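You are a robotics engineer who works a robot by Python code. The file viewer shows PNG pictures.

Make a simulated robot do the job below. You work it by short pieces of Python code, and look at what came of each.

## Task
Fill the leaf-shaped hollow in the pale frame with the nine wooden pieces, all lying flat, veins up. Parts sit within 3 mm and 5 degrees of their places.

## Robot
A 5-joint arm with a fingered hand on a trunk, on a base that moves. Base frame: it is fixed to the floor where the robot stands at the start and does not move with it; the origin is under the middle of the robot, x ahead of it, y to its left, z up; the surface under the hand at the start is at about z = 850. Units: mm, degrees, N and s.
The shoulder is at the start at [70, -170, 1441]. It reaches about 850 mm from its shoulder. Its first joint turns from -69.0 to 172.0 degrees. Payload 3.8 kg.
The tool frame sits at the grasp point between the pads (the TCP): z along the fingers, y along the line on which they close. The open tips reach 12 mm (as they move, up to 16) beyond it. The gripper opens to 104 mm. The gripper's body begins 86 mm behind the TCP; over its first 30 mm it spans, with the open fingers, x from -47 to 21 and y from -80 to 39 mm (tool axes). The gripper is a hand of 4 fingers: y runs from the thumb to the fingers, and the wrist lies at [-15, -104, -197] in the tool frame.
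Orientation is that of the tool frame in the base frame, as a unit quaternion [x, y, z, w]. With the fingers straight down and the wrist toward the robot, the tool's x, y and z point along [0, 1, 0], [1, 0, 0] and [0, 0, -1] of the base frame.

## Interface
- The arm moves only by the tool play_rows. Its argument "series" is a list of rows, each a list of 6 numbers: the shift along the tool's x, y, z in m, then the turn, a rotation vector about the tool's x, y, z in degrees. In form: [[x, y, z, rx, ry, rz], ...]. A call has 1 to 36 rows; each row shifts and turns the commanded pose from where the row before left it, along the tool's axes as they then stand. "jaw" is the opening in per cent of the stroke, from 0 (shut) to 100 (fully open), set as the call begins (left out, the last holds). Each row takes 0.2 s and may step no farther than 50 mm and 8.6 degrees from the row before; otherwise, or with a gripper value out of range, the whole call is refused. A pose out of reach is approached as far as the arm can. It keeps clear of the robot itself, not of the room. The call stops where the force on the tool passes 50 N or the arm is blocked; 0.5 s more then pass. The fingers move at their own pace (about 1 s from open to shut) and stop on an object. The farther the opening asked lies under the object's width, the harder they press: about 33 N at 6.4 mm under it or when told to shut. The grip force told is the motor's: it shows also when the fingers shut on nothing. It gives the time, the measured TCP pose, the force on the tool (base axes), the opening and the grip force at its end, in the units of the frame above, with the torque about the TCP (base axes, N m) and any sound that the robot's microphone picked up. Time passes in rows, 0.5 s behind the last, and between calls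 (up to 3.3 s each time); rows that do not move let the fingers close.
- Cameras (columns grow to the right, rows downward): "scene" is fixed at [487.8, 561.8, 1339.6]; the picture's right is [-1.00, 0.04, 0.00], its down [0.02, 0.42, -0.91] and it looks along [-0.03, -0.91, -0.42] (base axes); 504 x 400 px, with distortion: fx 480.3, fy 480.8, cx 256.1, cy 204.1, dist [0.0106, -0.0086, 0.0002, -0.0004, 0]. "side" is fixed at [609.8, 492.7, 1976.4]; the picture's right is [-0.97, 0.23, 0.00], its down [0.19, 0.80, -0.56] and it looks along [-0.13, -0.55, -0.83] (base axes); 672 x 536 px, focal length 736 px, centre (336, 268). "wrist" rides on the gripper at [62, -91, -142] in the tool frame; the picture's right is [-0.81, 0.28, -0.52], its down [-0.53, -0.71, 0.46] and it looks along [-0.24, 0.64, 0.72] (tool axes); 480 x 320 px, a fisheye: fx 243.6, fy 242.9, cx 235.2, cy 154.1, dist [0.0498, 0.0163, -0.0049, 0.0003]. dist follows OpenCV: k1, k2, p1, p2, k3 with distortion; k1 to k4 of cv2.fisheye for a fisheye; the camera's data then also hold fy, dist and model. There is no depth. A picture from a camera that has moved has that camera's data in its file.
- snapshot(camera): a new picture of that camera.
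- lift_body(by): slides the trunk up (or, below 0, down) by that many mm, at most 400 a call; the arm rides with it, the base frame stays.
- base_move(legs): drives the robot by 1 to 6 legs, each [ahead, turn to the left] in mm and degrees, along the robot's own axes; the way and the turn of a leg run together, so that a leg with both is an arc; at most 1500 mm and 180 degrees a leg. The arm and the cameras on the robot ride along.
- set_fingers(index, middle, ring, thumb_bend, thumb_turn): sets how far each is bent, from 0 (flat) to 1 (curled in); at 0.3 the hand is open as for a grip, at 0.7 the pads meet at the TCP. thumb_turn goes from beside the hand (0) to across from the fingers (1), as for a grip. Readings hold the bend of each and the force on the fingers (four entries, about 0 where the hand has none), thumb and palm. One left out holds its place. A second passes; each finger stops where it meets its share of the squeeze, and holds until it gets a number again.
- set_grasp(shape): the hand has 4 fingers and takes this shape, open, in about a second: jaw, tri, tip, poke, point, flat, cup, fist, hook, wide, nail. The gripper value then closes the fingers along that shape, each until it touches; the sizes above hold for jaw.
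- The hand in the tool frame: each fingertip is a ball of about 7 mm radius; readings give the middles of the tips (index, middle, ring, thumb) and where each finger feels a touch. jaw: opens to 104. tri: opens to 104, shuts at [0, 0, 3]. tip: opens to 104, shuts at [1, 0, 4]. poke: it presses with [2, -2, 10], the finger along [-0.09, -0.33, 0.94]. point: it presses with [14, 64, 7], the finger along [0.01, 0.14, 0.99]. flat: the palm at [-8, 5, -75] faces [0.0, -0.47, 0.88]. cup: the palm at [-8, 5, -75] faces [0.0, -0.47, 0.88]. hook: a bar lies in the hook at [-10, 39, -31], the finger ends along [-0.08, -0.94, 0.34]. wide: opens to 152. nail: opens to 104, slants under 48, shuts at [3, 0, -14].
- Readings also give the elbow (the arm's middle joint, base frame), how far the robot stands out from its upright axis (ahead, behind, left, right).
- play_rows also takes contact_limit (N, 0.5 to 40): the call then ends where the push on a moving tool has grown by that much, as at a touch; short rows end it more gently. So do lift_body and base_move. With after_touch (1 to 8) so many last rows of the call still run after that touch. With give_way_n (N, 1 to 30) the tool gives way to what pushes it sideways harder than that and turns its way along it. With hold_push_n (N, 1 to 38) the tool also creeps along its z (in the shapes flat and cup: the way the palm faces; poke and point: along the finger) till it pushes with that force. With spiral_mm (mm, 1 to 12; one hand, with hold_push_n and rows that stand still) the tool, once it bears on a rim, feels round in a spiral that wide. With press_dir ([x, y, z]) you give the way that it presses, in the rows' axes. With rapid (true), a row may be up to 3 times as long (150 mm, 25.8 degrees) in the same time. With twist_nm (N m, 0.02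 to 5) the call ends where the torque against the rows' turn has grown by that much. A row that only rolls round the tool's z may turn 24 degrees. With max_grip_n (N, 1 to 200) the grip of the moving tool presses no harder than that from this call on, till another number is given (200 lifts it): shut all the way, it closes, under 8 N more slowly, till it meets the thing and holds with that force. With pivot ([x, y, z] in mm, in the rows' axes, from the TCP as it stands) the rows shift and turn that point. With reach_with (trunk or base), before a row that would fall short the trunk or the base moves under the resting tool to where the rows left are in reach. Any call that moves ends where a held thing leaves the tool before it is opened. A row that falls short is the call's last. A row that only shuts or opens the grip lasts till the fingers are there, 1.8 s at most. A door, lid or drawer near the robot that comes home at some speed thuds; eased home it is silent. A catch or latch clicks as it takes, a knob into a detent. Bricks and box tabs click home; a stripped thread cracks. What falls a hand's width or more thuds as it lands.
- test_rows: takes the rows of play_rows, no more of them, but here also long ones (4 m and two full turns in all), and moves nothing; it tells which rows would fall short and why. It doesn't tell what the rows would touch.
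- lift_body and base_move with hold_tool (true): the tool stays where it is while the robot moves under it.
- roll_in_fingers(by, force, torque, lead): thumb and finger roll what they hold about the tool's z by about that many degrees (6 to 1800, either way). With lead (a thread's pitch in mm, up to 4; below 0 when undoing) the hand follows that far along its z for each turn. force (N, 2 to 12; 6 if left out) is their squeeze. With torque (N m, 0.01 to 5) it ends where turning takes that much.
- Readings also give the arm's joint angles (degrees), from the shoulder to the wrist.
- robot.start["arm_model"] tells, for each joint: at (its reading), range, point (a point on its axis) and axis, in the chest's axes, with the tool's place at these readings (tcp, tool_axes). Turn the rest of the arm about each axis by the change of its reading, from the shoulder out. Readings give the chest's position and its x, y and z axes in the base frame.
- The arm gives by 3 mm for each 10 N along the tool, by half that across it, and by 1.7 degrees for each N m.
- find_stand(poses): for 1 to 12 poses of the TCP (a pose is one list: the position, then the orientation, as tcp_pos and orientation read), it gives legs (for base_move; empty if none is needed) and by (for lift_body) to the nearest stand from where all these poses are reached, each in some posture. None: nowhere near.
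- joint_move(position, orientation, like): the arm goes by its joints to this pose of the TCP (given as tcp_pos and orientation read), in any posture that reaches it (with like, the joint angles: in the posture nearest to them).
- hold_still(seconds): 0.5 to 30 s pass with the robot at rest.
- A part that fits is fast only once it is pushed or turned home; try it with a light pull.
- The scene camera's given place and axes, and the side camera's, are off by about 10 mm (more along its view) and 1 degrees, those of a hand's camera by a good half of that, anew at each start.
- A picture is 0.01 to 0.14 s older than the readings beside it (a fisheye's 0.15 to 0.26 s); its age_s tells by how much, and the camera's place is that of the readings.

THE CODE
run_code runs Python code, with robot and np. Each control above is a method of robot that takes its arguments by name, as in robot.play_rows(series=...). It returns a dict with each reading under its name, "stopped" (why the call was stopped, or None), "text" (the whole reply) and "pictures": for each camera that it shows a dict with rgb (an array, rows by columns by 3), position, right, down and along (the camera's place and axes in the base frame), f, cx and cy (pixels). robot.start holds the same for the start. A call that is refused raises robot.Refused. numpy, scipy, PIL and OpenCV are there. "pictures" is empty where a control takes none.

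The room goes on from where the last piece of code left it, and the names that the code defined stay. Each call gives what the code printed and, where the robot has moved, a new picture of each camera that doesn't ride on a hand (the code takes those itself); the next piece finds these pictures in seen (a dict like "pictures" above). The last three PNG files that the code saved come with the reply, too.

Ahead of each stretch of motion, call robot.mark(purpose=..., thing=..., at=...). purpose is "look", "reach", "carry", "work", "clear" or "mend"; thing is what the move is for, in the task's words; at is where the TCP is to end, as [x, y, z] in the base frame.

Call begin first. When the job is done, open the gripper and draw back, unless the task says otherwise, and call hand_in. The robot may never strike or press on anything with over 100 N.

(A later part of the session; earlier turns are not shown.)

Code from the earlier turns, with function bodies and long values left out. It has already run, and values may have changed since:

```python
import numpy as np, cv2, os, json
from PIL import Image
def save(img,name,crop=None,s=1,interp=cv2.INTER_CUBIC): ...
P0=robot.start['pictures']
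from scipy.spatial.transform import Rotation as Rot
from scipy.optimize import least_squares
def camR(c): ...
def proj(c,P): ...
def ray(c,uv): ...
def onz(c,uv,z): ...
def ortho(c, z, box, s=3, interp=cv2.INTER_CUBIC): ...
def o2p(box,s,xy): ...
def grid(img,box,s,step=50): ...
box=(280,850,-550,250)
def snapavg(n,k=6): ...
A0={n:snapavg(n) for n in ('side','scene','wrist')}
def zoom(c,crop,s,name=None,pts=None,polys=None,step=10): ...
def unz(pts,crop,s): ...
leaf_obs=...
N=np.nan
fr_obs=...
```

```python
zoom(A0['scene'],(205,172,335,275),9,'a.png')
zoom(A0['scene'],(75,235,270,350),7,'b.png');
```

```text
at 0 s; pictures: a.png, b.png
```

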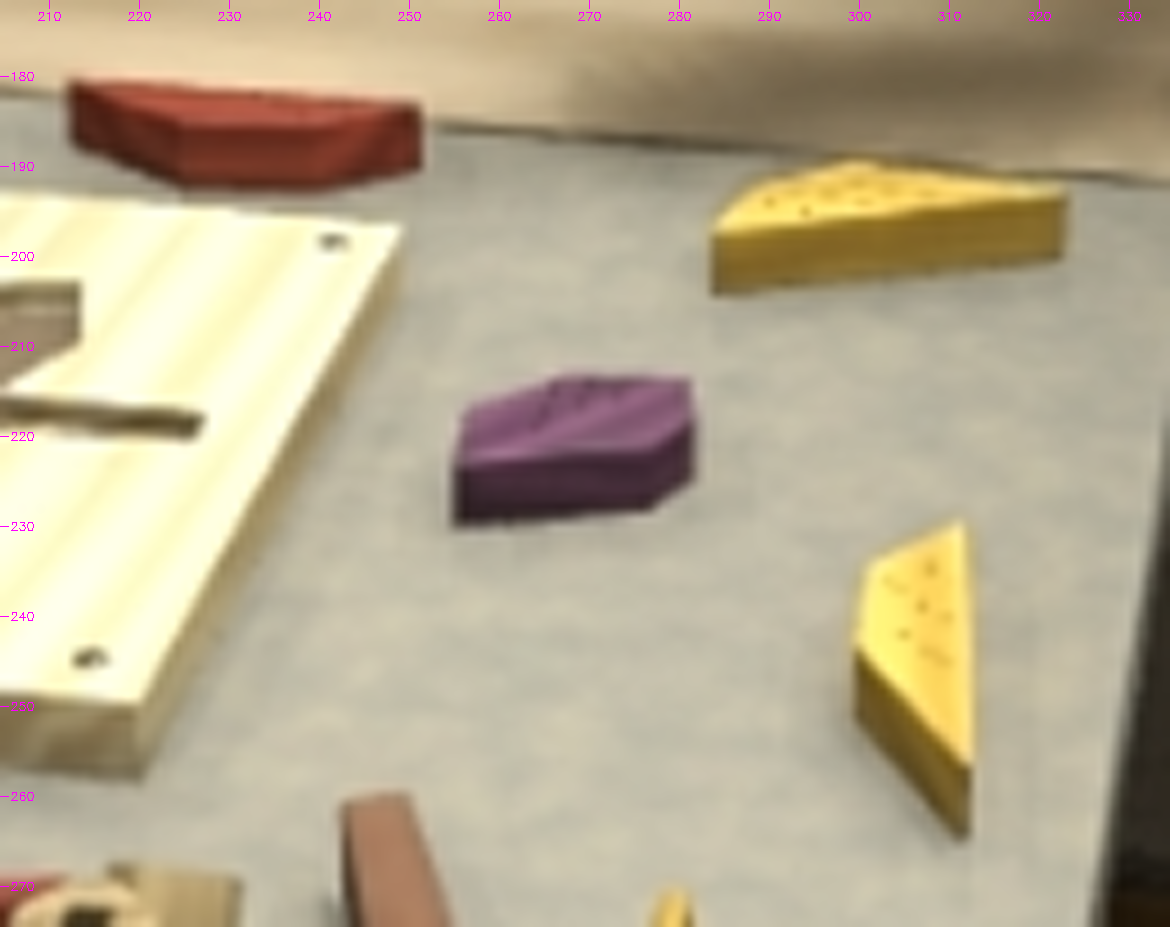

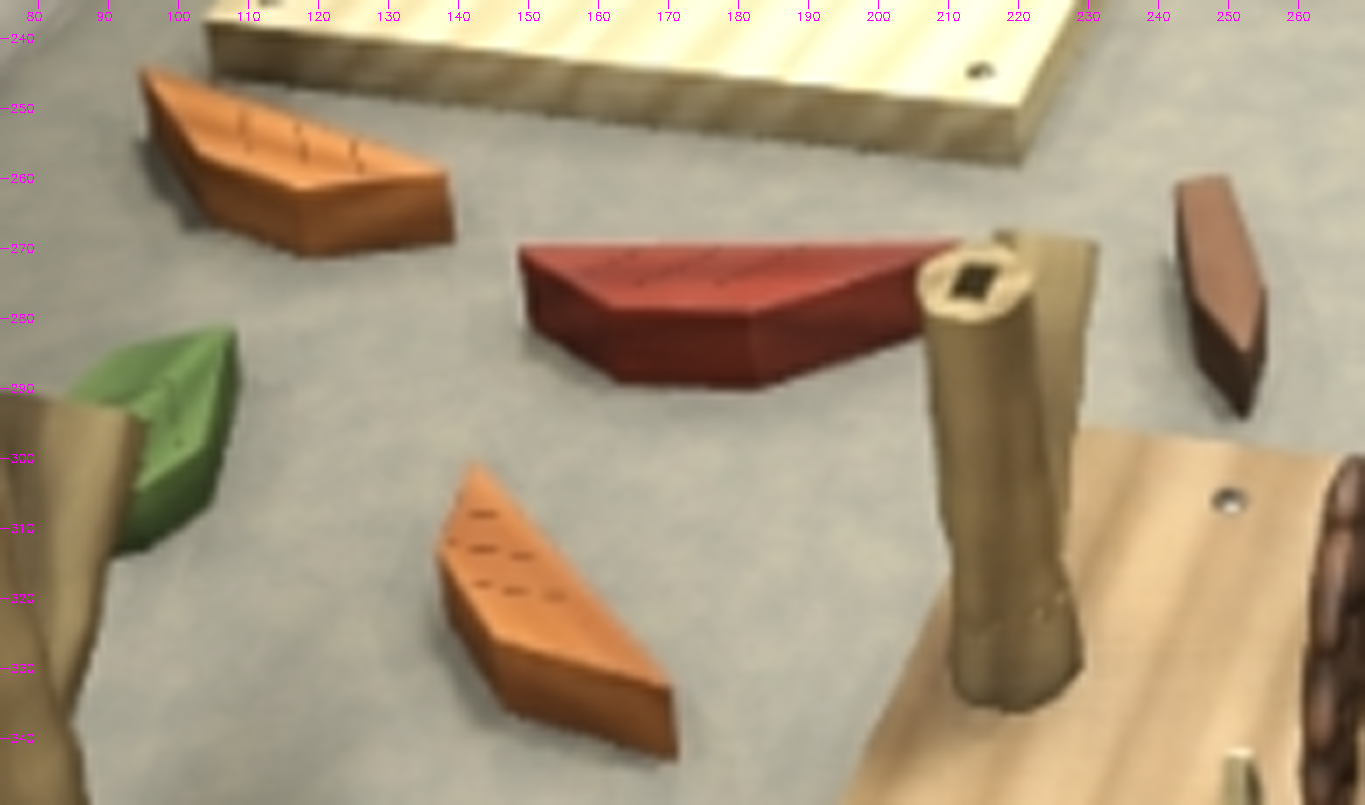

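```python
sa=lambda p:unz(p,(225,155),7); sb=lambda p:unz(p,(150,300),7)
ca=lambda p:unz(p,(205,172),9); cb=lambda p:unz(p,(75,235),7); wa=lambda p:unz(p,(0,0),4)
X=(N,N)
top_obs={
'R1':{'side':sa([(58,66),(193,127),(316,119),(405,62)]),'scene':ca([(66,80),(182,124),(322,127),(421,104)])},
'Y1':{'side':sa([(1018,122),(820,104),(738,156),(712,231)]),'scene':ca([(1069,194),(856,160),(765,181),(711,233)]),'wrist':wa([(568,990),(727,849),(728,750),(674,666)])},
'P':{'side':sa([(567,613),(560,530),(630,469),(741,455),(757,510),(729,562)]),'scene':ca([(453,462),(462,413),(564,375),(692,379),(696,417),(650,449)]),'wrist':wa([(475,329),(531,377),(531,448),(468,505),(414,470),(403,420)])},
'Y2':{'side':sa([(1069,948),(949,808),(943,706),(1013,631)]),'scene':ca([(973,768),(854,645),(868,566),(964,517)]),'wrist':wa([X,(101,324),(160,392),(146,487)])},
'O1':{'side':sb([X,(107,198),(230,233),(374,176)]),'scene':cb([(138,65),(196,153),(299,190),(447,171)])},
'R2':{'side':sb([(940,202),(762,341),(622,359),(496,289)]),'scene':cb([X,(754,310),(609,306),(517,245)])},
'S':{'side':sb([(1252,304),(1181,232),(1120,68),(1169,48),(1253,211)]),'scene':cb([(1244,350),(1191,284),(1175,184),(1227,175),(1267,287)]),'wrist':wa([(73,29),X,(222,92),(203,108),X])},
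'G':{'side':sb([(238,429),(139,487),(106,607),(173,714),(252,672),(292,594)]),'scene':cb([(235,326),(120,347),X,X,X,X])},
'O2':{'side':sb([(855,832),(676,803),(580,703),(566,583)]),'scene':cb([(672,687),(495,637),(437,546),(476,458)])}}
bot_obs={
'R1':{'side':sa([(65,110),(195,174),(320,161),(407,104)]),'scene':ca([(71,145),(184,188),(325,192),(423,168)])},
'Y1':{'side':sa([(1015,165),X,X,(716,274)]),'scene':ca([(1064,258),X,X,(713,296)])},
'P':{'side':sa([(570,646),X,X,X,X,(733,598)]),'scene':ca([(454,527),X,X,X,X,(652,510)])},
'Y2':{'side':sa([(1064,987),X,X,X]),'scene':ca([(968,843),X,X,X]),'wrist':wa([X,X,X,(151,514)])},
'O1':{'side':sb([X,X,(242,273),(386,220)]),'scene':cb([X,X,(305,258),(456,241)])},
'R2':{'side':sb([(945,244),(768,383),(629,399),(504,330)]),'scene':cb([X,(760,389),(617,383),X])},
'S':{'side':sb([(1252,343),X,X,X,X]),'scene':cb([(1245,421),X,X,X,X]),'wrist':wa([X,X,X,(202,149),X])},
'G':{'side':sb([X,X,X,(184,750),(263,704),(302,631)])},
'O2':{'side':sb([(860,865),(685,838),X,X]),'scene':cb([(678,762),(506,711),X,X])}}
top_obs['leaf']=leaf_obs; top_obs['fr']=fr_obs
bot_obs['fr']={'side':unz([X,X,(1100,922),X,X,X,X,X],(145,185),8),'scene':unz([X,X,(967,632),(41,529),X,X,X,X],(100,180),8),'wrist':unz([X,(648,802),(46,207),X,X,X,X,X],(85,0),6)}
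def adj(c,d):
    c=dict(c); R=camR(c); R2=Rot.from_rotvec(np.radians(d[3:])).as_matrix()@R
    c['right'],c['down'],c['along']=R2; c['position']=c['position']+np.array(d[:3])@R; return c
names=list(top_obs); cams=['side','scene','wrist']
init={}
for k in names:
    a=onz(A0['side'],np.nan_to_num(top_obs[k]['side']),868)[:,:2]
    b=onz(A0['scene'],np.nan_to_num(top_obs[k]['scene']),868)[:,:2]
    a[np.isnan(top_obs[k]['side'][:,0])]=b[np.isnan(top_obs[k]['side'][:,0])]; init[k]=a
def unpack(x):
    C={n:adj(A0[n],x[6*i:6*i+6]) for i,n in enumerate(cams)}
    z=x[18:21]; i=21; G={}
    for k in names:
        n=len(init[k]); G[k]=x[i:i+2*n].reshape(n,2); i+=2*n
    return C,z,G
def res(x):
    C,z,G=unpack(x); r=[]
    for k in names:
        zt=z[1] if k in('leaf','fr') else z[2]
        for ob,zz in ((top_obs[k],zt),(bot_obs.get(k,{}),z[0])):
            for n,o in ob.items():
                e=proj(C[n],np.c_[G[k],np.full(len(G[k]),zz)])-o
                r.append(e[~np.isnan(o[:,0])].ravel()/0.35)
    for i,(sp,sr) in enumerate(((7,.6),(7,.6),(3,.35))):
        r.append(x[6*i:6*i+3]/(sp*np.array([1,1,1.5]))); r.append(x[6*i+3:6*i+6]/sr)
    r.append([(z[0]-850)/4])
    return np.concatenate(r)
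x0=np.r_[np.zeros(18),850,868,868,np.concatenate([init[k].ravel() for k in names])]
sol=least_squares(res,x0,loss='soft_l1')
C0,Z,G0=unpack(sol.x)
np.set_printoptions(precision=2,suppress=True,linewidth=150)
print(sol.x[:18].reshape(3,6),Z,np.sqrt(np.mean(sol.fun**2)))
cov=np.linalg.inv(sol.jac.T@sol.jac); print(np.sqrt(np.diag(cov))[:25])
for k in names:
    g=G0[k]; print(k,g.round(1).tolist(),'edges',np.linalg.norm(np.roll(g,-1,0)-g,axis=1))
```

```text
[[-6.16 -3.5  -6.23  0.08 -0.22 -0.32]
 [-2.37  1.32  4.04  0.85  0.8  -0.34]
 [-1.89  1.31  0.4  -0.13  0.1   0.56]] [852.41 871.88 871.59] 1.0940322137873004
[5.81 5.24 9.48 0.19 0.23 0.26 5.02 3.25 7.26 0.1  0.27 0.15 3.5  3.17 3.59 0.21 0.19 0.23 3.33 3.27 3.26 4.47 4.37 4.29 4.2 ]
R1 [[574.6, -541.5], [541.8, -508.9], [505.4, -504.4], [477.2, -519.5]] edges [46.26 36.69 32.01 99.89]
Y1 [[310.5, -453.7], [364.7, -473.6], [391.9, -461.1], [405.6, -435.3]] edges [57.76 29.92 29.16 96.78]
P [[473.8, -316.7], [470.2, -342.7], [446.4, -359.0], [415.8, -356.1], [416.0, -336.0], [427.6, -322.6]] edges [26.19 28.9  30.64 20.14 17.72 46.57]
Y2 [[373.0, -180.0], [391.8, -228.4], [385.3, -261.2], [360.6, -280.4]] edges [ 52.    33.42  31.27 101.21]
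O1 [[782.5, -243.4], [752.5, -194.1], [723.4, -176.2], [686.6, -182.9]] edges [ 57.73  34.12  37.35 113.35]
R2 [[551.5, -142.4], [601.1, -115.0], [635.6, -118.4], [662.3, -145.1]] edges [ 56.68  34.68  37.68 110.81]
S [[483.6, -96.4], [495.8, -120.8], [499.6, -169.5], [486.7, -172.4], [477.3, -122.2]] edges [27.3  48.85 13.22 51.06 26.58]
G [[726.9, -121.8], [751.8, -112.2], [764.0, -83.1], [752.4, -52.0], [733.1, -58.6], [721.4, -75.7]] edges [26.66 31.53 33.19 20.48 20.63 46.44]
O2 [[603.6, 14.8], [642.2, -2.0], [660.0, -32.3], [657.7, -63.4]] edges [42.09 35.17 31.14 95.07]
leaf [[722.7, -381.6], [684.8, -398.4], [652.3, -389.5], [660.3, -420.6], [647.9, -450.7], [616.3, -431.9], [600.3, -399.2], [584.9, -411.1], [563.6, -412.6], [562.1, -378.7], [580.5, -352.8], [531.0, -339.7], [533.2, -325.8], [584.7, -333.6], [579.9, -305.8], [594.3, -279.9], [612.9, -287.8], [622.4, -304.6], [649.4, -283.5], [683.7, -280.0], [685.9, -309.5], [669.9, -335.7], [702.0, -348.5]] edges [41.43 33.71 32.05 32.59 36.84 36.32 19.42 21.39 33.96 31.76 51.16 14.1  52.06 28.21 29.62 20.2  19.33 34.25 34.56 29.57 30.66 34.53 39.12]
fr [[714.2, -498.2], [484.1, -440.7], [541.4, -211.4], [772.1, -268.8], [704.0, -481.9], [501.4, -430.6], [552.3, -228.1], [755.4, -279.0]] edges [237.17 236.39 237.72 223.7  208.9  208.86 209.36 223.06]
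at 0 s; pictures: none, as the robot has not moved
```

```python
def tri(obs):
    A=np.zeros((3,3));b=np.zeros(3)
    for c,uv in obs:
        d=ray(c,uv)[0]; M=np.eye(3)-np.outer(d,d); A+=M;b+=M@c['position']
    p=np.linalg.solve(A,b); return p,[np.linalg.norm(proj(c,p)[0]-uv).round(1) for c,uv in obs]
S,Sc=C0['side'],C0['scene']
print('shelf corner',tri([(S,(160.5,283)),(Sc,(79,113))]))
print('post top',tri([(S,(315,391.5)),(Sc,(214,275))]))
print('tree top',tri([(S,(212,452)),(Sc,(53,256))]))
print('tree top2',tri([(S,(218,518)),(Sc,(49,377))]))
print('yellow leaf top',tri([(S,(366,361)),(Sc,(279,270))]))
print('table corner',onz(S,(385,159.5),852),onz(S,(401,535),852),onz(S,(150,159.5),852),onz(S,(126,281),852))
print('base pts',onz(S,[(460,377),(545,361),(420,455),(425,490),(460,530)],250))
L=G0['leaf']
slots={'O1':[2,1,0],'R2':[21,22,0],'Y2':[2,3,4],'R1':[6,5,4],'Y1':[21,20,19],'O2':[17,18,19],'G':[10,9,8,7,6],'P':[13,14,15,16,17],'S':[10,11,12,13]}
def rigid(a,b):
    ca_,cb_=a.mean(0),b.mean(0); A=a-ca_;B=b-cb_
    th=np.arctan2((A[:,0]*B[:,1]-A[:,1]*B[:,0]).sum(),(A*B).sum()); R=np.array([[np.cos(th),-np.sin(th)],[np.sin(th),np.cos(th)]])
    return R,cb_-R@ca_,np.degrees(th)
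cen=np.array([610,-352.])
for it in range(5):
    T={}
    for k,s in slots.items():
        if k=='S': s=[13,12,11,10] if 0 else s
        best=None
        for ss in ([s,s[::-1]] if k=='S' else [s]):
            R,t,th=rigid(G0[k],np.vstack([cen,L[ss]])); q=G0[k]@R.T+t; e=np.abs(q-np.vstack([cen,L[ss]])).sum()
            if best is None or e<best[0]: best=(e,q,th,ss)
        T[k]=best[1]; slots[k]=best[3]
        if it==4: print(k,round(best[2],1),best[3],(best[1]-np.vstack([cen,L[best[3]]])).round(1).tolist())
    cen=np.mean([T[k][0] for k in T],0)
print(cen)
bx=(510,740,-470,-260); im=ortho(S,Z[1],bx,5)
for k in T: cv2.polylines(im,[(o2p(bx,5,T[k])*16).astype(np.int32)],True,(0,0,255),1,cv2.LINE_AA,4); cv2.putText(im,k,tuple(o2p(bx,5,T[k].mean(0))[0].astype(int).tolist()),0,.6,(255,255,255),1)
cv2.polylines(im,[(o2p(bx,5,L)*16).astype(np.int32)],True,(255,0,0),1,cv2.LINE_AA,4)
Image.fromarray(im).save('a.png')
```

```text
shelf corner (array([ 712.4 ,  -80.7 , 1168.09]), [np.float64(0.5), np.float64(0.5)])
post top (array([534.61,  36.21, 982.87]), [np.float64(0.1), np.float64(0.2)])
tree top (array([ 689.81,  128.81, 1074.69]), [np.float64(1.0), np.float64(1.3)])
tree top2 (array([703.77, 174.03, 952.48]), [np.float64(0.7), np.float64(1.0)])
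yellow leaf top (array([445.94,  -4.38, 961.28]), [np.float64(0.6), np.float64(0.7)])
table corner [[ 266.39 -496.25  852.  ]] [[452.06 234.05 852.  ]] [[ 738.05 -613.22  852.  ]] [[ 811.7 -321.9  852. ]]
base pts [[ 101.94 -246.79  250.  ]
 [-129.88 -236.85  250.  ]
 [ 265.58  -72.77  250.  ]
 [ 279.98   11.6   250.  ]
 [ 230.34  118.8   250.  ]]
O1 -164.0 [2, 1, 0] [[-0.0, 0.2], [1.3, 0.2], [1.6, -0.1], [-2.8, -0.3]]
R2 -14.5 [21, 22, 0] [[3.1, -0.1], [-0.8, -0.8], [-0.3, 0.1], [-1.9, 0.8]]
Y2 26.8 [2, 3, 4] [[1.7, -3.1], [-0.9, 1.2], [0.1, 0.0], [-0.9, 1.9]]
R1 122.6 [6, 5, 4] [[0.2, -3.2], [1.3, 0.3], [1.1, -0.2], [-2.6, 3.1]]
Y1 33.5 [21, 20, 19] [[2.2, 1.6], [-0.3, 0.1], [-0.6, -0.6], [-1.3, -1.1]]
O2 99.2 [17, 18, 19] [[1.5, 3.3], [0.5, -1.7], [0.7, -0.5], [-2.7, -1.1]]
G 163.2 [10, 9, 8, 7, 6] [[-2.4, -1.6], [1.7, -1.4], [-0.0, 0.2], [0.6, 1.0], [-0.3, 0.3], [0.4, 1.4]]
P -112.9 [13, 14, 15, 16, 17] [[-2.3, 1.9], [1.6, -1.6], [0.6, -1.1], [0.7, 0.0], [0.6, -0.1], [-1.1, 0.9]]
S -109.6 [10, 11, 12, 13] [[-3.8, 1.3], [-0.3, 0.4], [2.0, 0.1], [1.5, -0.8], [0.5, -0.9]]
[ 611.12 -350.44]
at 0 s; pictures: a.png
```

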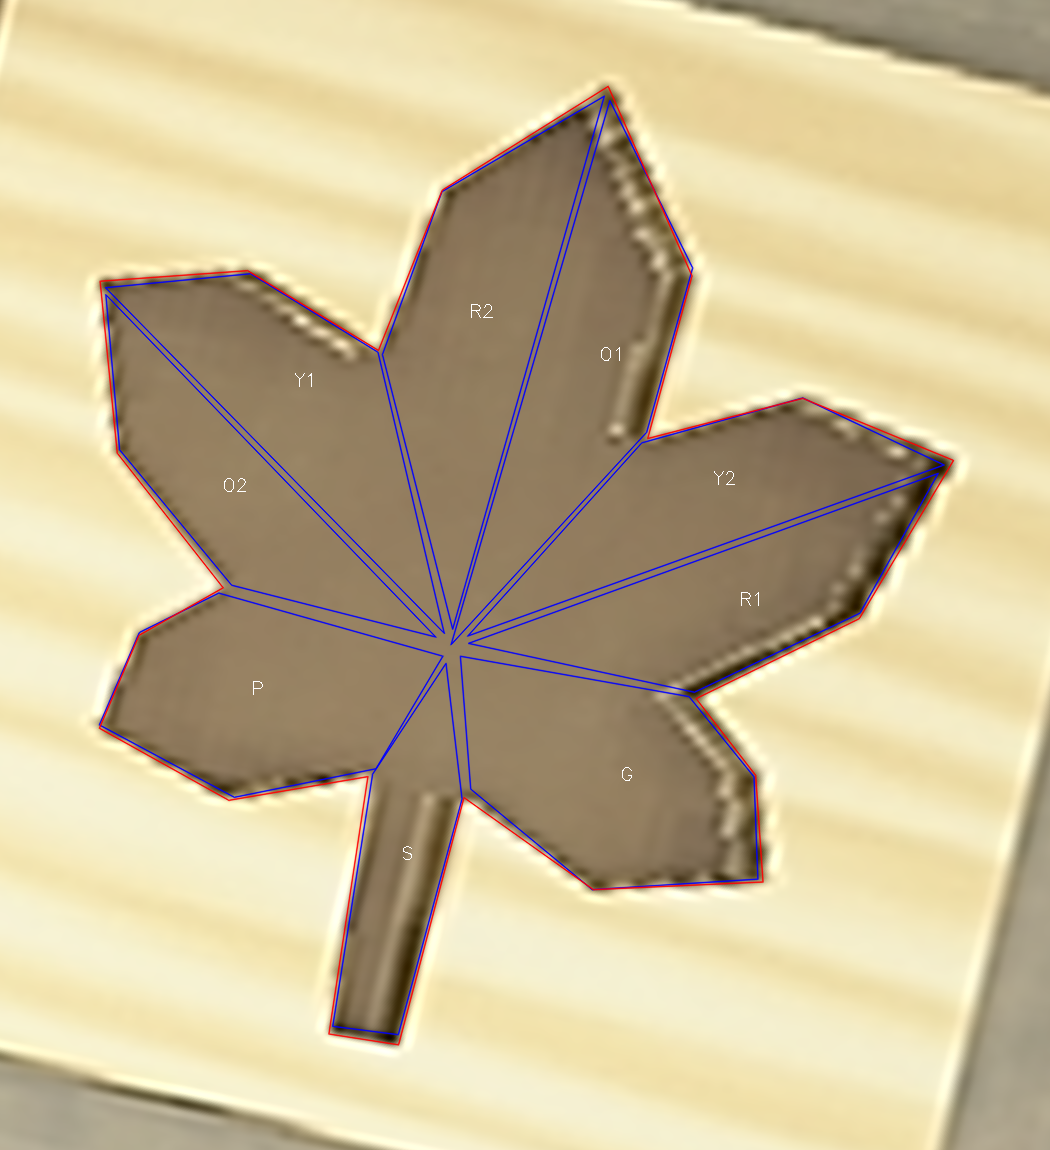

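```python
AM=robot.start['arm_model']; JI=[0,1,3,5,6]
Q0=np.array(AM['at'])[JI]; JP=np.array(AM['point'])[JI]; JA=np.array(AM['axis'],float)[JI]; JA/=np.linalg.norm(JA,axis=1)[:,None]
JR=np.array(AM['range'])[JI]; TCP0=np.array(AM['tcp']); RT0=np.array(AM['tool_axes']).T
def rotm(a,t):
    K=np.array([[0,-a[2],a[1]],[a[2],0,-a[0]],[-a[1],a[0],0]]); t=np.radians(t)
    return np.eye(3)+np.sin(t)*K+(1-np.cos(t))*K@K
def fk(q,full=False):
    R=np.eye(3);t=np.zeros(3); pts=[];axs=[]
    for i in range(5):
        pts.append(R@JP[i]+t); axs.append(R@JA[i])
        Ri=rotm(JA[i],q[i]-Q0[i]); t=R@(JP[i]-Ri@JP[i])+t; R=R@Ri
    p=R@TCP0+t; Rt=R@RT0
    return (p,Rt,np.array(pts),np.array(axs)) if full else (p,Rt)
def Rz(a): return rotm(np.array([0,0,1.]),a)
RD=np.array([[0,1,0],[1,0,0],[0,0,-1.]])
def Ryaw(a): return Rz(a)@RD     # a = heading of tool y (thumb -> fingers)
def ik6(p,R,q0,h0=1440,it=60):
    # p,R in robot (base-local) frame ; free trunk height
    q=np.array(q0,float);h=h0
    for i in range(it):
        pp,RR,pts,axs=fk(q,True)
        e=np.r_[p-pp-[0,0,h],200*Rot.from_matrix(R@RR.T).as_rotvec()]
        if np.linalg.norm(e)<.02: break
        J=np.zeros((6,6)); J[:3,:5]=np.cross(axs,pp-pts).T; J[3:,:5]=200*axs.T; J[2,5]=300
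        d=np.linalg.solve(J.T@J+np.eye(6)*(1+np.linalg.norm(e)*3),J.T@e)
        d*=min(1,.4/np.abs(d).max())
        q=np.clip(q+np.degrees(d[:5]),JR[:,0],JR[:,1]); h=np.clip(h+300*d[5],550,1487)
    return q,h,np.linalg.norm(e)
rng=np.random.default_rng(0)
def ikall(p,R,n=12):
    out=[]
    for i in range(n):
        q,h,e=ik6(p,R,rng.uniform(JR[:,0],JR[:,1]),rng.uniform(900,1480))
        if e<.5 and not any(np.abs(q-o[0]).max()<2 for o in out): out.append((q,h))
    return out
print(fk(Q0), ikall(np.array([348,-486.4,980]),Ryaw(0)))
for yaw in range(-180,180,15):
    o=ikall(np.array([620,-350,880.]),Ryaw(yaw))
    print(yaw,[(q.round(0).tolist(),round(h)) for q,h in o])
```

```text
(array([ 348. , -486.4, -460.1]), array([[ 0.,  1.,  0.],
       [ 1., -0., -0.],
       [-0.,  0., -1.]])) [(array([-53.  ,  86.6 ,  97.33,  -7.32,  86.61]), np.float64(1440.0967435373263))]
-180 []
-165 []
-150 []
-135 []
-120 []
-105 []
-90 []
-75 []
-60 []
-45 []
-30 [([26.0, 18.0, 69.0, -63.0, 27.0], 1351)]
-15 []
0 [([127.0, 18.0, 9.0, -99.0, -18.0], 684)]
15 [([-40.0, 147.0, 83.0, 24.0, 136.0], 1015)]
30 []
45 []
60 []
75 []
90 []
105 []
120 []
135 []
150 []
165 []
at 0 s; pictures: none, as the robot has not moved
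```

```python
def wrap(a): return (np.asarray(a)+180)%360-180
def sang(u,v,ax):
    u=u-ax*(u@ax); v=v-ax*(v@ax); return np.degrees(np.arctan2(np.cross(u,v)@ax,u@v))
def orient_sols(R,q1):
    a=R@RT0.T@JA[4]; R1=rotm(JA[0],q1-Q0[0]); a1=R1.T@a
    e0=JA[2]; b=JA[1]; e1=np.cross(b,e0)
    d=np.degrees(np.arctan2(-(e0@a1),e1@a1)); out=[]
    for dd in (d,d+180,d-180):
        q2=Q0[1]+dd
        if not JR[1,0]<=q2<=JR[1,1]: continue
        R2=R1@rotm(b,dd); s=sang(JA[4],R2.T@a,JA[2]); R3=R2@rotm(JA[2],s)
        q7=wrap(Q0[4]+sang(RT0[:,0],R3.T@R[:,0],JA[4]))
        if not JR[4,0]<=q7<=JR[4,1]: continue
        out.append((q2,wrap(s+Q0[2]+Q0[3]),q7))
    return out
WS={}
for yaw in range(-180,180,15):
    R=Ryaw(yaw); pts=[]
    for q1 in np.arange(-66,170,1.5):
        for q2,s,q7 in orient_sols(R,q1):
            for q4 in np.arange(2,144,4):
                q6=wrap(s-q4)
                if abs(q6)>115: continue
                q=np.array([q1,q2,q4,q6,q7]); p,RR,jp,_=fk(q,True); h=880-p[2]
                if 550<h<1487: pts.append(np.r_[p[:2],h,q,jp[2][2]+h,jp[3][2]+h])
    WS[yaw]=np.array(pts).reshape(-1,10)
im=np.full((4*300,6*260,3),255,np.uint8)
for i,yaw in enumerate(WS):
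    ox,oy=(i%6)*260,(i//6)*300; f=lambda x,y:(int(ox+110-y/7),int(oy+170-x/7))
    cv2.rectangle(im,(ox,oy),(ox+259,oy+299),(0,0,0),1)
    for p in WS[yaw]:
        if p[8]<950: continue
        t=(p[2]-900)/600; cv2.circle(im,f(p[0],p[1]),1,(int(np.clip(255*t,0,255)),80,int(np.clip(255*(1-t),0,255))),-1)
    cv2.circle(im,f(0,0),int(300/7),(0,0,0),1); cv2.circle(im,f(620,-350),4,(0,160,0),2);cv2.circle(im,f(0,0),int(710/7),(0,160,0),1)
    cv2.putText(im,str(yaw),(ox+5,oy+20),0,.6,(0,0,0),2)
Image.fromarray(im).save('a.png')
```

```text
at 0 s; pictures: a.png
```

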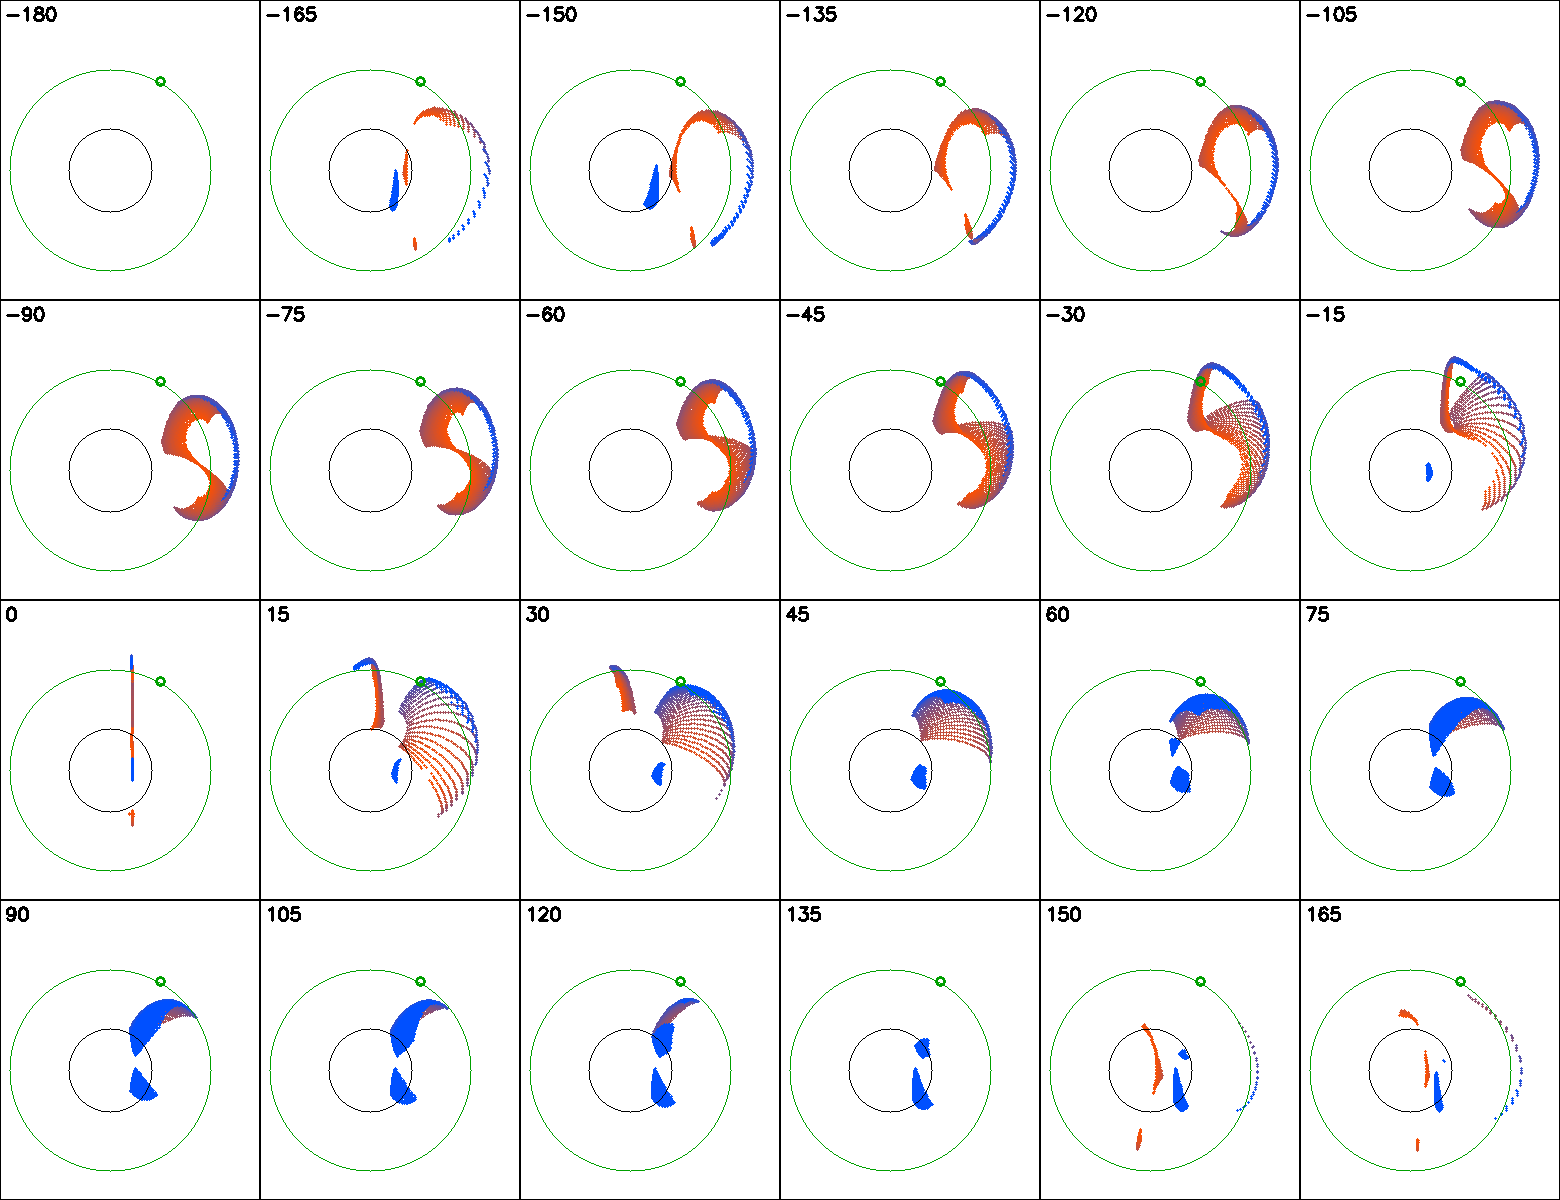

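```python
zoom(A0['side'],(380,0,672,536),2.4,'a.png',step=50)
zoom(A0['scene'],(0,0,504,400),2.4,'b.png',step=50)
zoom(A0['wrist'],(0,0,480,320),2.4,'c.png',step=50)
for rows in ([[0,0,0.05,0,0,0]],[[0,0,0.11,0,0,0]],[[0.05,0,0,0,0,0]],[[0,0.05,0,0,0,0]],[[0,0.12,0,0,0,0]],[[0,0,0,0,0,15]],[[0,0,0,0,0,-15]],[[0,0,0,0,0,-40]]):
    r=robot.test_rows(series=rows); print(rows,r['text'])
print(r)
import inspect
print([m for m in dir(robot) if not m.startswith('_')])
```

```text
[[0, 0, 0.05, 0, 0, 0]] would fall short: row 1 (row 1: the arm can't take that pose from this posture; short by 49.0 mm and 0.0 degrees; the last pose is in reach with the trunk moved by -50.0 mm; with reach_with the robot looks for a place from which the rows are in reach)
fingertips at the last pose, as now bent (base frame): [[406.0, -481.0, 928.0], [407.0, -498.0, 927.0], [407.0, -515.0, 931.0], [289.0, -487.0, 929.0]]
[[0, 0, 0.11, 0, 0, 0]] would fall short: row 1 (row 1: the arm can't take that pose from this posture; short by 109.0 mm and 0.0 degrees; no clear posture reaches the last pose from here; it does with the tool turned by [0.0, -30.0, 0.0] degrees about the base axes; with reach_with the robot looks for a place from which the rows are in reach)
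fingertips at the last pose, as now bent (base frame): [[406.0, -481.0, 868.0], [407.0, -498.0, 867.0], [407.0, -515.0, 871.0], [289.0, -487.0, 869.0]]
[[0.05, 0, 0, 0, 0, 0]] would fall short: row 1 (row 1: the arm can't take that pose from this posture; short by 25.0 mm and 0.0 degrees; no clear posture reaches the last pose from here; it does with the base -200.0 mm ahead and 0.0 to the left and the trunk moved by -150.0; with reach_with the robot looks for a place from which the rows are in reach)
fingertips at the last pose, as now bent (base frame): [[406.0, -431.0, 978.0], [407.0, -448.0, 977.0], [407.0, -465.0, 981.0], [289.0, -437.0, 979.0]]
[[0, 0.05, 0, 0, 0, 0]] would fall short: row 1 (row 1: the arm can't take that pose from this posture; short by 49.0 mm and 0.0 degrees; no clear posture reaches the last pose from here; with reach_with the robot looks for a place from which the rows are in reach)
fingertips at the last pose, as now bent (base frame): [[456.0, -481.0, 978.0], [457.0, -498.0, 977.0], [457.0, -515.0, 981.0], [339.0, -487.0, 979.0]]
[[0, 0.12, 0, 0, 0, 0]] would fall short: row 1 (row 1: the arm can't take that pose from this posture; short by 118.0 mm and 0.0 degrees; no clear posture reaches the last pose from here; it does with the tool turned by [-21.0, -21.0, 0.0] degrees about the base axes; with reach_with the robot looks for a place from which the rows are in reach)
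fingertips at the last pose, as now bent (base frame): [[526.0, -481.0, 978.0], [527.0, -498.0, 977.0], [527.0, -515.0, 981.0], [409.0, -487.0, 979.0]]
[[0, 0, 0, 0, 0, 15]] every row is in reach
fingertips at the last pose, as now bent (base frame): [[406.0, -496.0, 978.0], [402.0, -513.0, 977.0], [398.0, -529.0, 981.0], [291.0, -471.0, 979.0]]
[[0, 0, 0, 0, 0, -15]] would fall short: row 1 (row 1: the arm can't take that pose from this posture; short by 2.0 mm and 8.0 degrees; no clear posture reaches the last pose from here; with reach_with the robot looks for a place from which the rows are in reach)
fingertips at the last pose, as now bent (base frame): [[402.0, -466.0, 978.0], [408.0, -482.0, 977.0], [412.0, -498.0, 981.0], [291.0, -502.0, 979.0]]
[[0, 0, 0, 0, 0, -40]] would fall short: row 1 (row 1: the arm can't take that pose from this posture; short by 2.0 mm and 32.0 degrees; no clear posture reaches the last pose from here; it does with the tool turned by [-30.0, 3.0, 0.0] degrees about the base axes; with reach_with the robot looks for a place from which the rows are in reach)
fingertips at the last pose, as now bent (base frame): [[389.0, -445.0, 978.0], [400.0, -457.0, 977.0], [411.0, -470.0, 981.0], [303.0, -525.0, 979.0]]
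{'stopped': None, 'text': "would fall short: row 1 (row 1: the arm can't take that pose from this posture; short by 2.0 mm and 32.0 degrees; no clear posture reaches the last pose from here; it does with the tool turned by [-30.0, 3.0, 0.0] degrees about the base axes; with reach_with the robot looks for a place from which the rows are in reach)\nfingertips at the last pose, as now bent (base frame): [[389.0, -445.0, 978.0], [400.0, -457.0, 977.0], [411.0, -470.0, 981.0], [303.0, -525.0, 979.0]]", 'would fall short': "row 1 (row 1: the arm can't take that pose from this posture; short by 2.0 mm and 32.0 degrees; no clear posture reaches the last pose from here; it does with the tool turned by [-30.0, 3.0, 0.0] degrees about the base axes; with reach_with the robot looks for a place from which the rows are in reach)", 'fingertips at the last pose, as now bent (base frame)': [[389.0, -445.0, 978.0], [400.0, -457.0, 977.0], [411.0, -470.0, 981.0], [303.0, -525.0, 979.0]], 'pictures': {}}
['Refused', 'start']
at 0 s; pictures: scene, side, a.png, b.png, c.png
```

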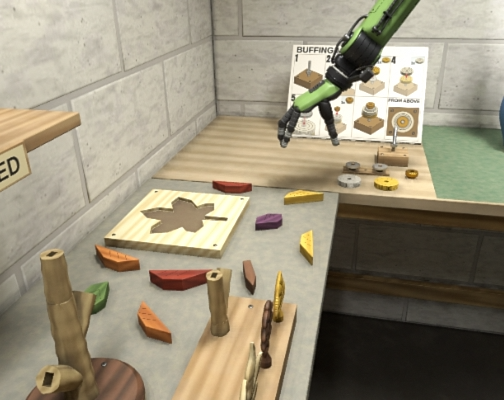

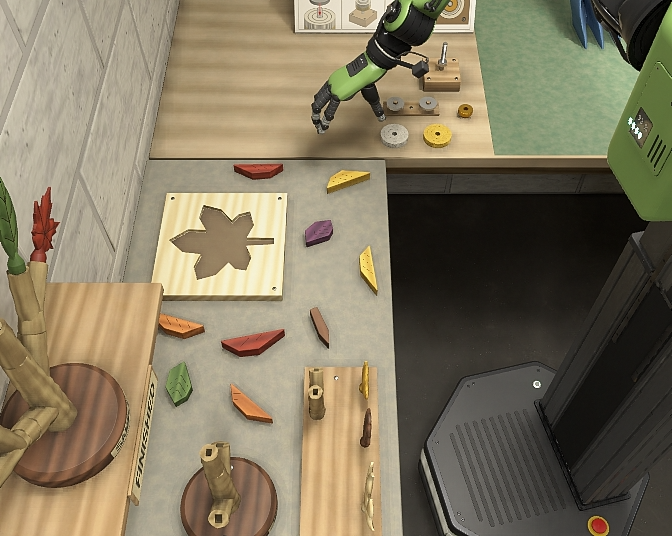

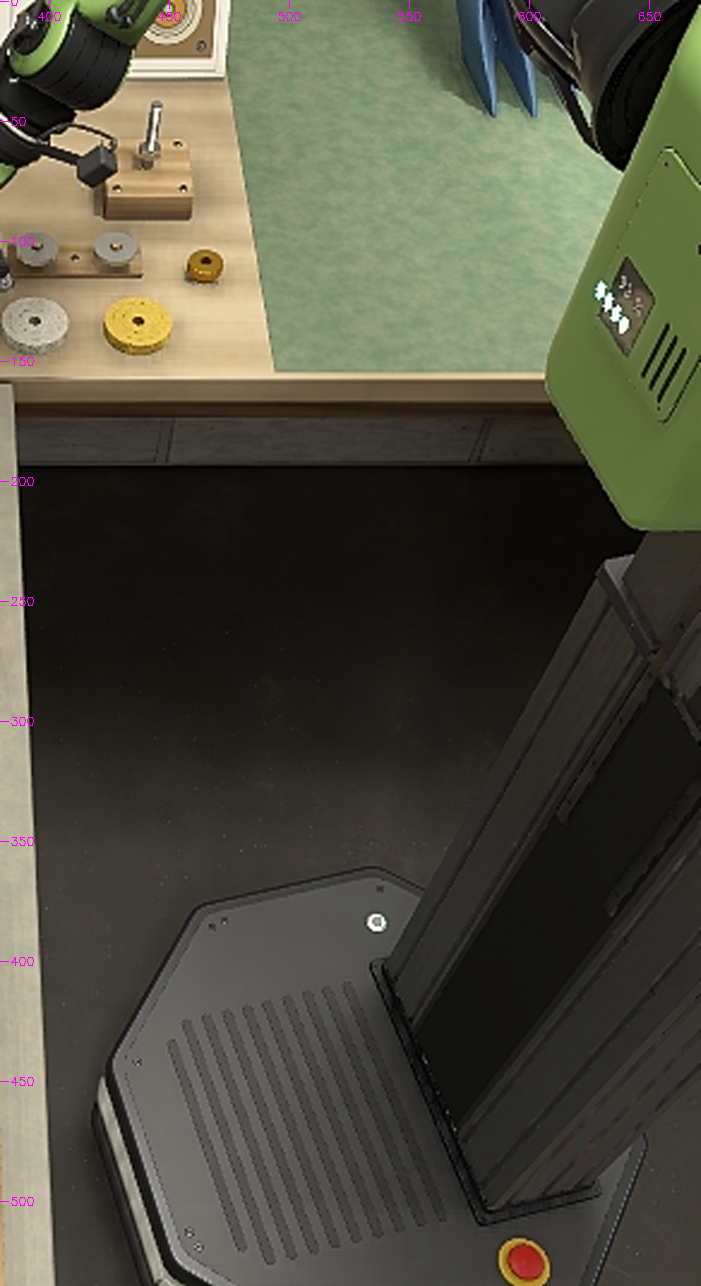

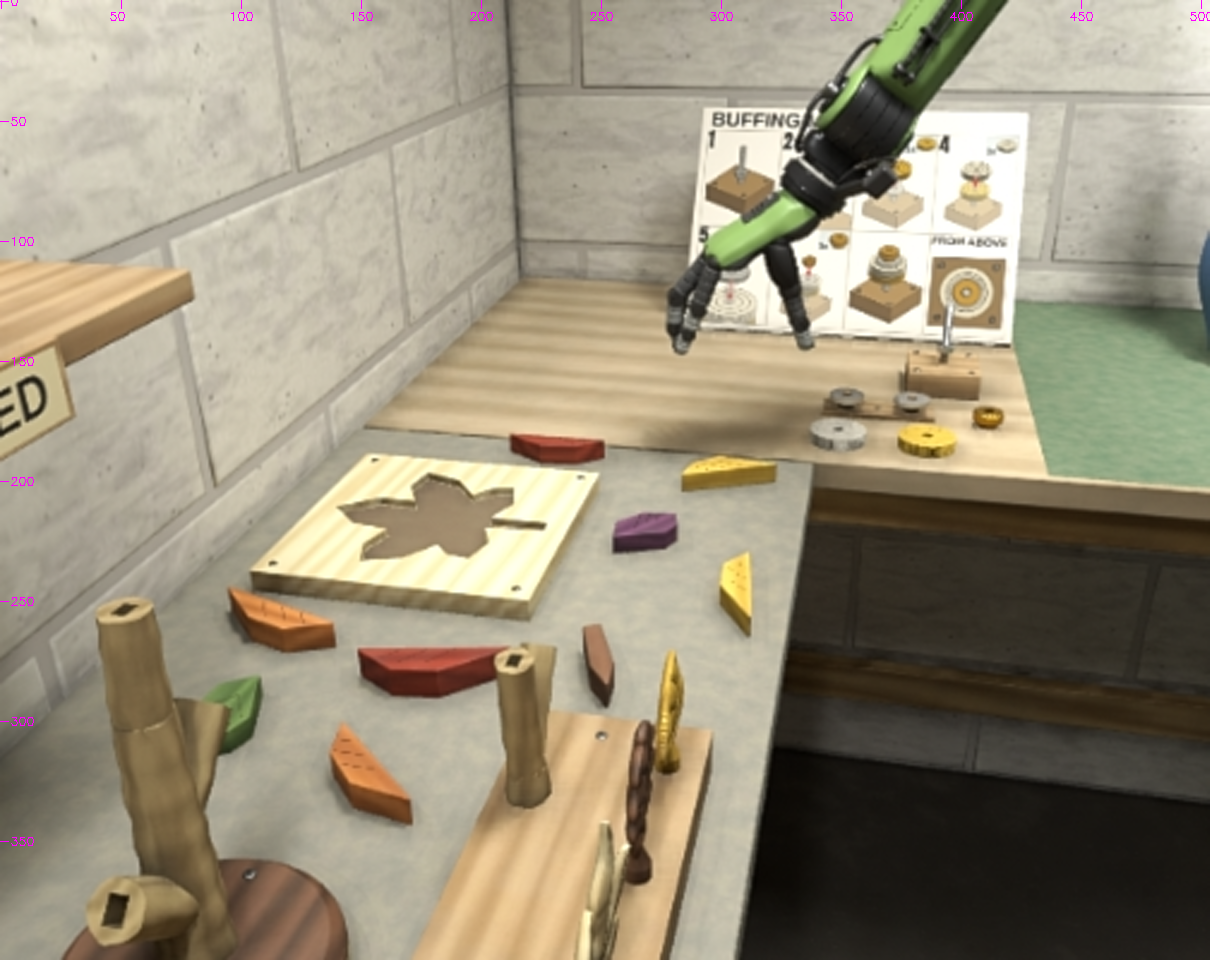

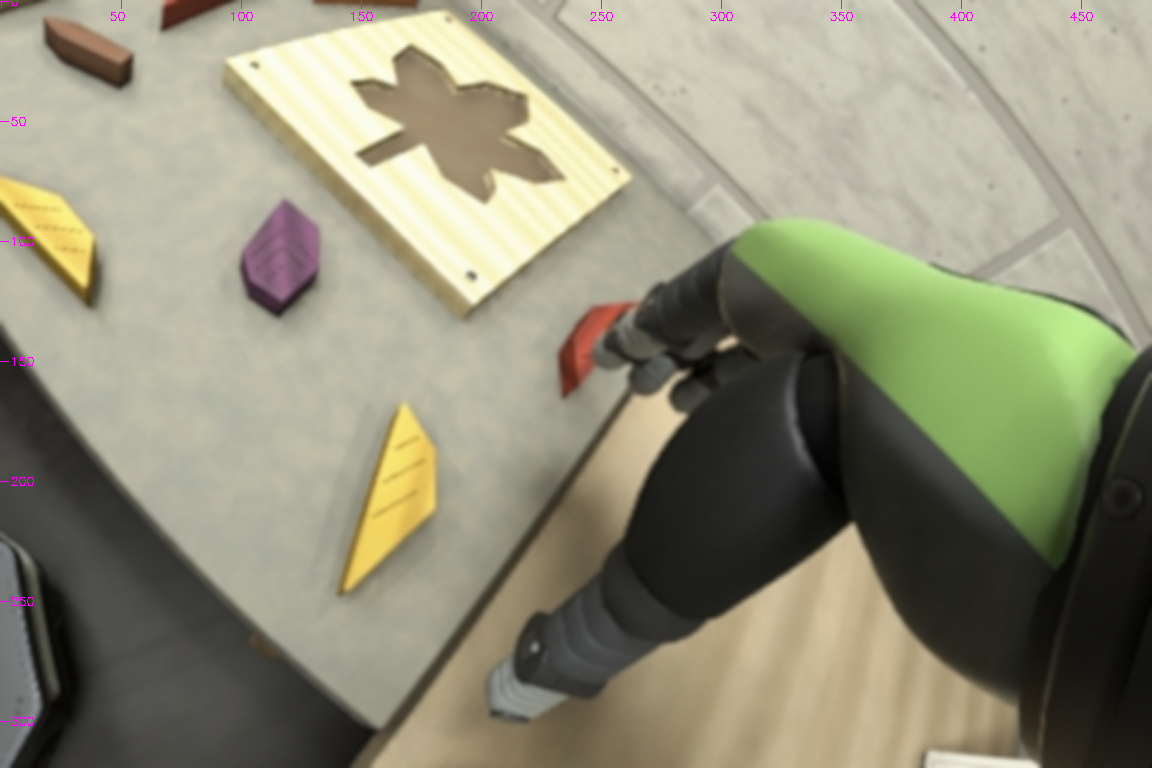

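```python
TA=-14.2; RTb=Rz(TA)           # table frame: u toward the wall, v to the left
def w2t(p): p=np.asarray(p,float); return p@RTb[:p.shape[-1],:p.shape[-1]]
def t2w(p): p=np.asarray(p,float); return p@RTb[:p.shape[-1],:p.shape[-1]].T
def rotv(a,t):
    K=np.array([[0,-a[2],a[1]],[a[2],0,-a[0]],[-a[1],a[0],0]]); t=np.radians(t)[:,None,None]
    return np.eye(3)+np.sin(t)*K+(1-np.cos(t))*(K@K)
def fkv(Q):
    n=len(Q); R=np.tile(np.eye(3),(n,1,1)); t=np.zeros((n,3)); pts=[];axs=[]
    for i in range(5):
        pts.append(R@JP[i]+t); axs.append(R@JA[i]); Ri=rotv(JA[i],Q[:,i]-Q0[i])
        t=np.einsum('nij,nj->ni',R,JP[i]-Ri@JP[i])+t; R=R@Ri
    return R@TCP0+t,R@RT0,np.stack(pts,1),np.stack(axs,1)
def orient_family(R,step=2.):
    a=R@RT0.T@JA[4]; u=np.cross(a,[0,0,1.]); u/=np.linalg.norm(u); v=np.cross(a,u); out=[]
    for ph in np.radians(np.arange(0.5,360,step)):
        e=np.cos(ph)*u+np.sin(ph)*v; b=np.cross(e,JA[0])
        if np.linalg.norm(b)<1e-3: continue
        for sg in (1,-1):
            q1=Q0[0]+sang(JA[1],sg*b,JA[0]); q1=(q1+128)%360-128
            if not JR[0,0]<=q1<=JR[0,1]: continue
            R1=rotm(JA[0],q1-Q0[0]); q2=Q0[1]+sang(JA[2],R1.T@e,JA[1]); q2=(q2+118)%360-118
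            if not JR[1,0]<=q2<=JR[1,1]: continue
            R2=R1@rotm(JA[1],q2-Q0[1]); s=sang(JA[4],R2.T@a,JA[2]); R3=R2@rotm(JA[2],s)
            q7=wrap(Q0[4]+sang(RT0[:,0],R3.T@R[:,0],JA[4]))
            if abs(q7)>172: continue
            out.append((q1,q2,wrap(s+Q0[2]+Q0[3]),q7))
    return np.array(out).reshape(-1,4)
def table_for(Rt,yawstep=3):
    rows=[]
    q4=np.arange(6,142,3.)
    for yaw in np.arange(-180,180,yawstep):
        F=orient_family(Rz(yaw)@Rt)
        if not len(F): continue
        Q=np.zeros((len(F),len(q4),5)); Q[...,0]=F[:,0:1];Q[...,1]=F[:,1:2];Q[...,2]=q4;Q[...,3]=wrap(F[:,2:3]-q4);Q[...,4]=F[:,3:4]
        Q=Q.reshape(-1,5); Q=Q[((Q>JR[:,0]+4)&(Q<JR[:,1]-4)).all(1)]
        if not len(Q): continue
        p,R,jp,ax=fkv(Q); h=875-p[:,2]
        ok=(h>800)&(h<1440)&(np.hypot(p[:,0],p[:,1])>380)&(jp[:,2,2]+h>960)
        rows.append(np.c_[np.full(len(Q),yaw),Q,p][ok])
    return np.vstack(rows)
TAB=table_for(RD); print(TAB.shape)
# obstacles in the table frame
for nm,p in dict(shelf=(712.4,-80.7,1168),post=(534.6,36.2,983),tree=(689.8,128.8,1075),tree2=(703.8,174,952),yl=(446,-4.4,961),c1=(266.4,-496.3,852),c2=(452,234,852),w1=(738,-613.2,852),w2=(811.7,-321.9,852)).items(): print(nm,w2t(p))
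print('branch',w2t(tri([(S,(316,369.5)),(Sc,(224,269))])[0]), 'tree branch', w2t(tri([(S,(218,447)),(Sc,(83,292))])[0]))
print('shelf edge',w2t(onz(S,[(160,283),(126,535),(40,283)],1168)), 'sign',w2t(onz(S,[(152,365),(135,500)],1168)))
print('base',onz(S,[(461,378),(535,361),(425,441),(419,462),(445,530),(648,473)],300),onz(S,[(461,378),(535,361),(425,441),(419,462),(445,530),(648,473)],200))
print('col',onz(S,[(534,400),(581,508),(629,495)],250))
print('buff',w2t(tri([(S,(444,43)),(Sc,(395,127))])[0]),w2t(onz(S,[(295,32),(475,32)],852)))
```

```text
(133021, 9)
shelf [ 710.43   96.52 1168.  ]
post [509.39 166.24 983.  ]
tree [ 637.13  294.08 1075.  ]
tree2 [639.61 341.33 952.  ]
yl [433.45 105.14 961.  ]
c1 [ 380.01 -415.79  852.  ]
c2 [380.79 337.73 852.  ]
w1 [ 865.87 -413.43  852.  ]
w2 [ 865.86 -112.95  852.  ]
branch [509.64 120.32 962.39] tree branch [ 640.47  258.29 1002.05]
shelf edge [[ 711.63   96.91 1168.  ]
 [ 703.11  420.22 1168.  ]
 [ 870.3    97.66 1168.  ]] sign [[ 704.69  217.29 1168.  ]
 [ 699.38  382.72 1168.  ]]
base [[ 115.25 -222.27  300.  ]
 [ -83.64 -221.96  300.  ]
 [ 253.66  -86.52  300.  ]
 [ 283.1   -40.86  300.  ]
 [ 273.88  121.52  300.  ]
 [-225.95  112.44  300.  ]] [[  85.51 -264.68  200.  ]
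 [-125.19 -264.36  200.  ]
 [ 232.15 -120.87  200.  ]
 [ 263.33  -72.51  200.  ]
 [ 253.56   99.52  200.  ]
 [-275.95   89.9   200.  ]]
col [[ -59.07 -140.7   250.  ]
 [ -60.11  139.36  250.  ]
 [-182.63  138.52  250.  ]]
buff [ 250.54 -663.16  949.44] [[ 580.83 -823.18  852.  ]
 [ 152.36 -825.23  852.  ]]
at 0 s; pictures: none, as the robot has not moved
```

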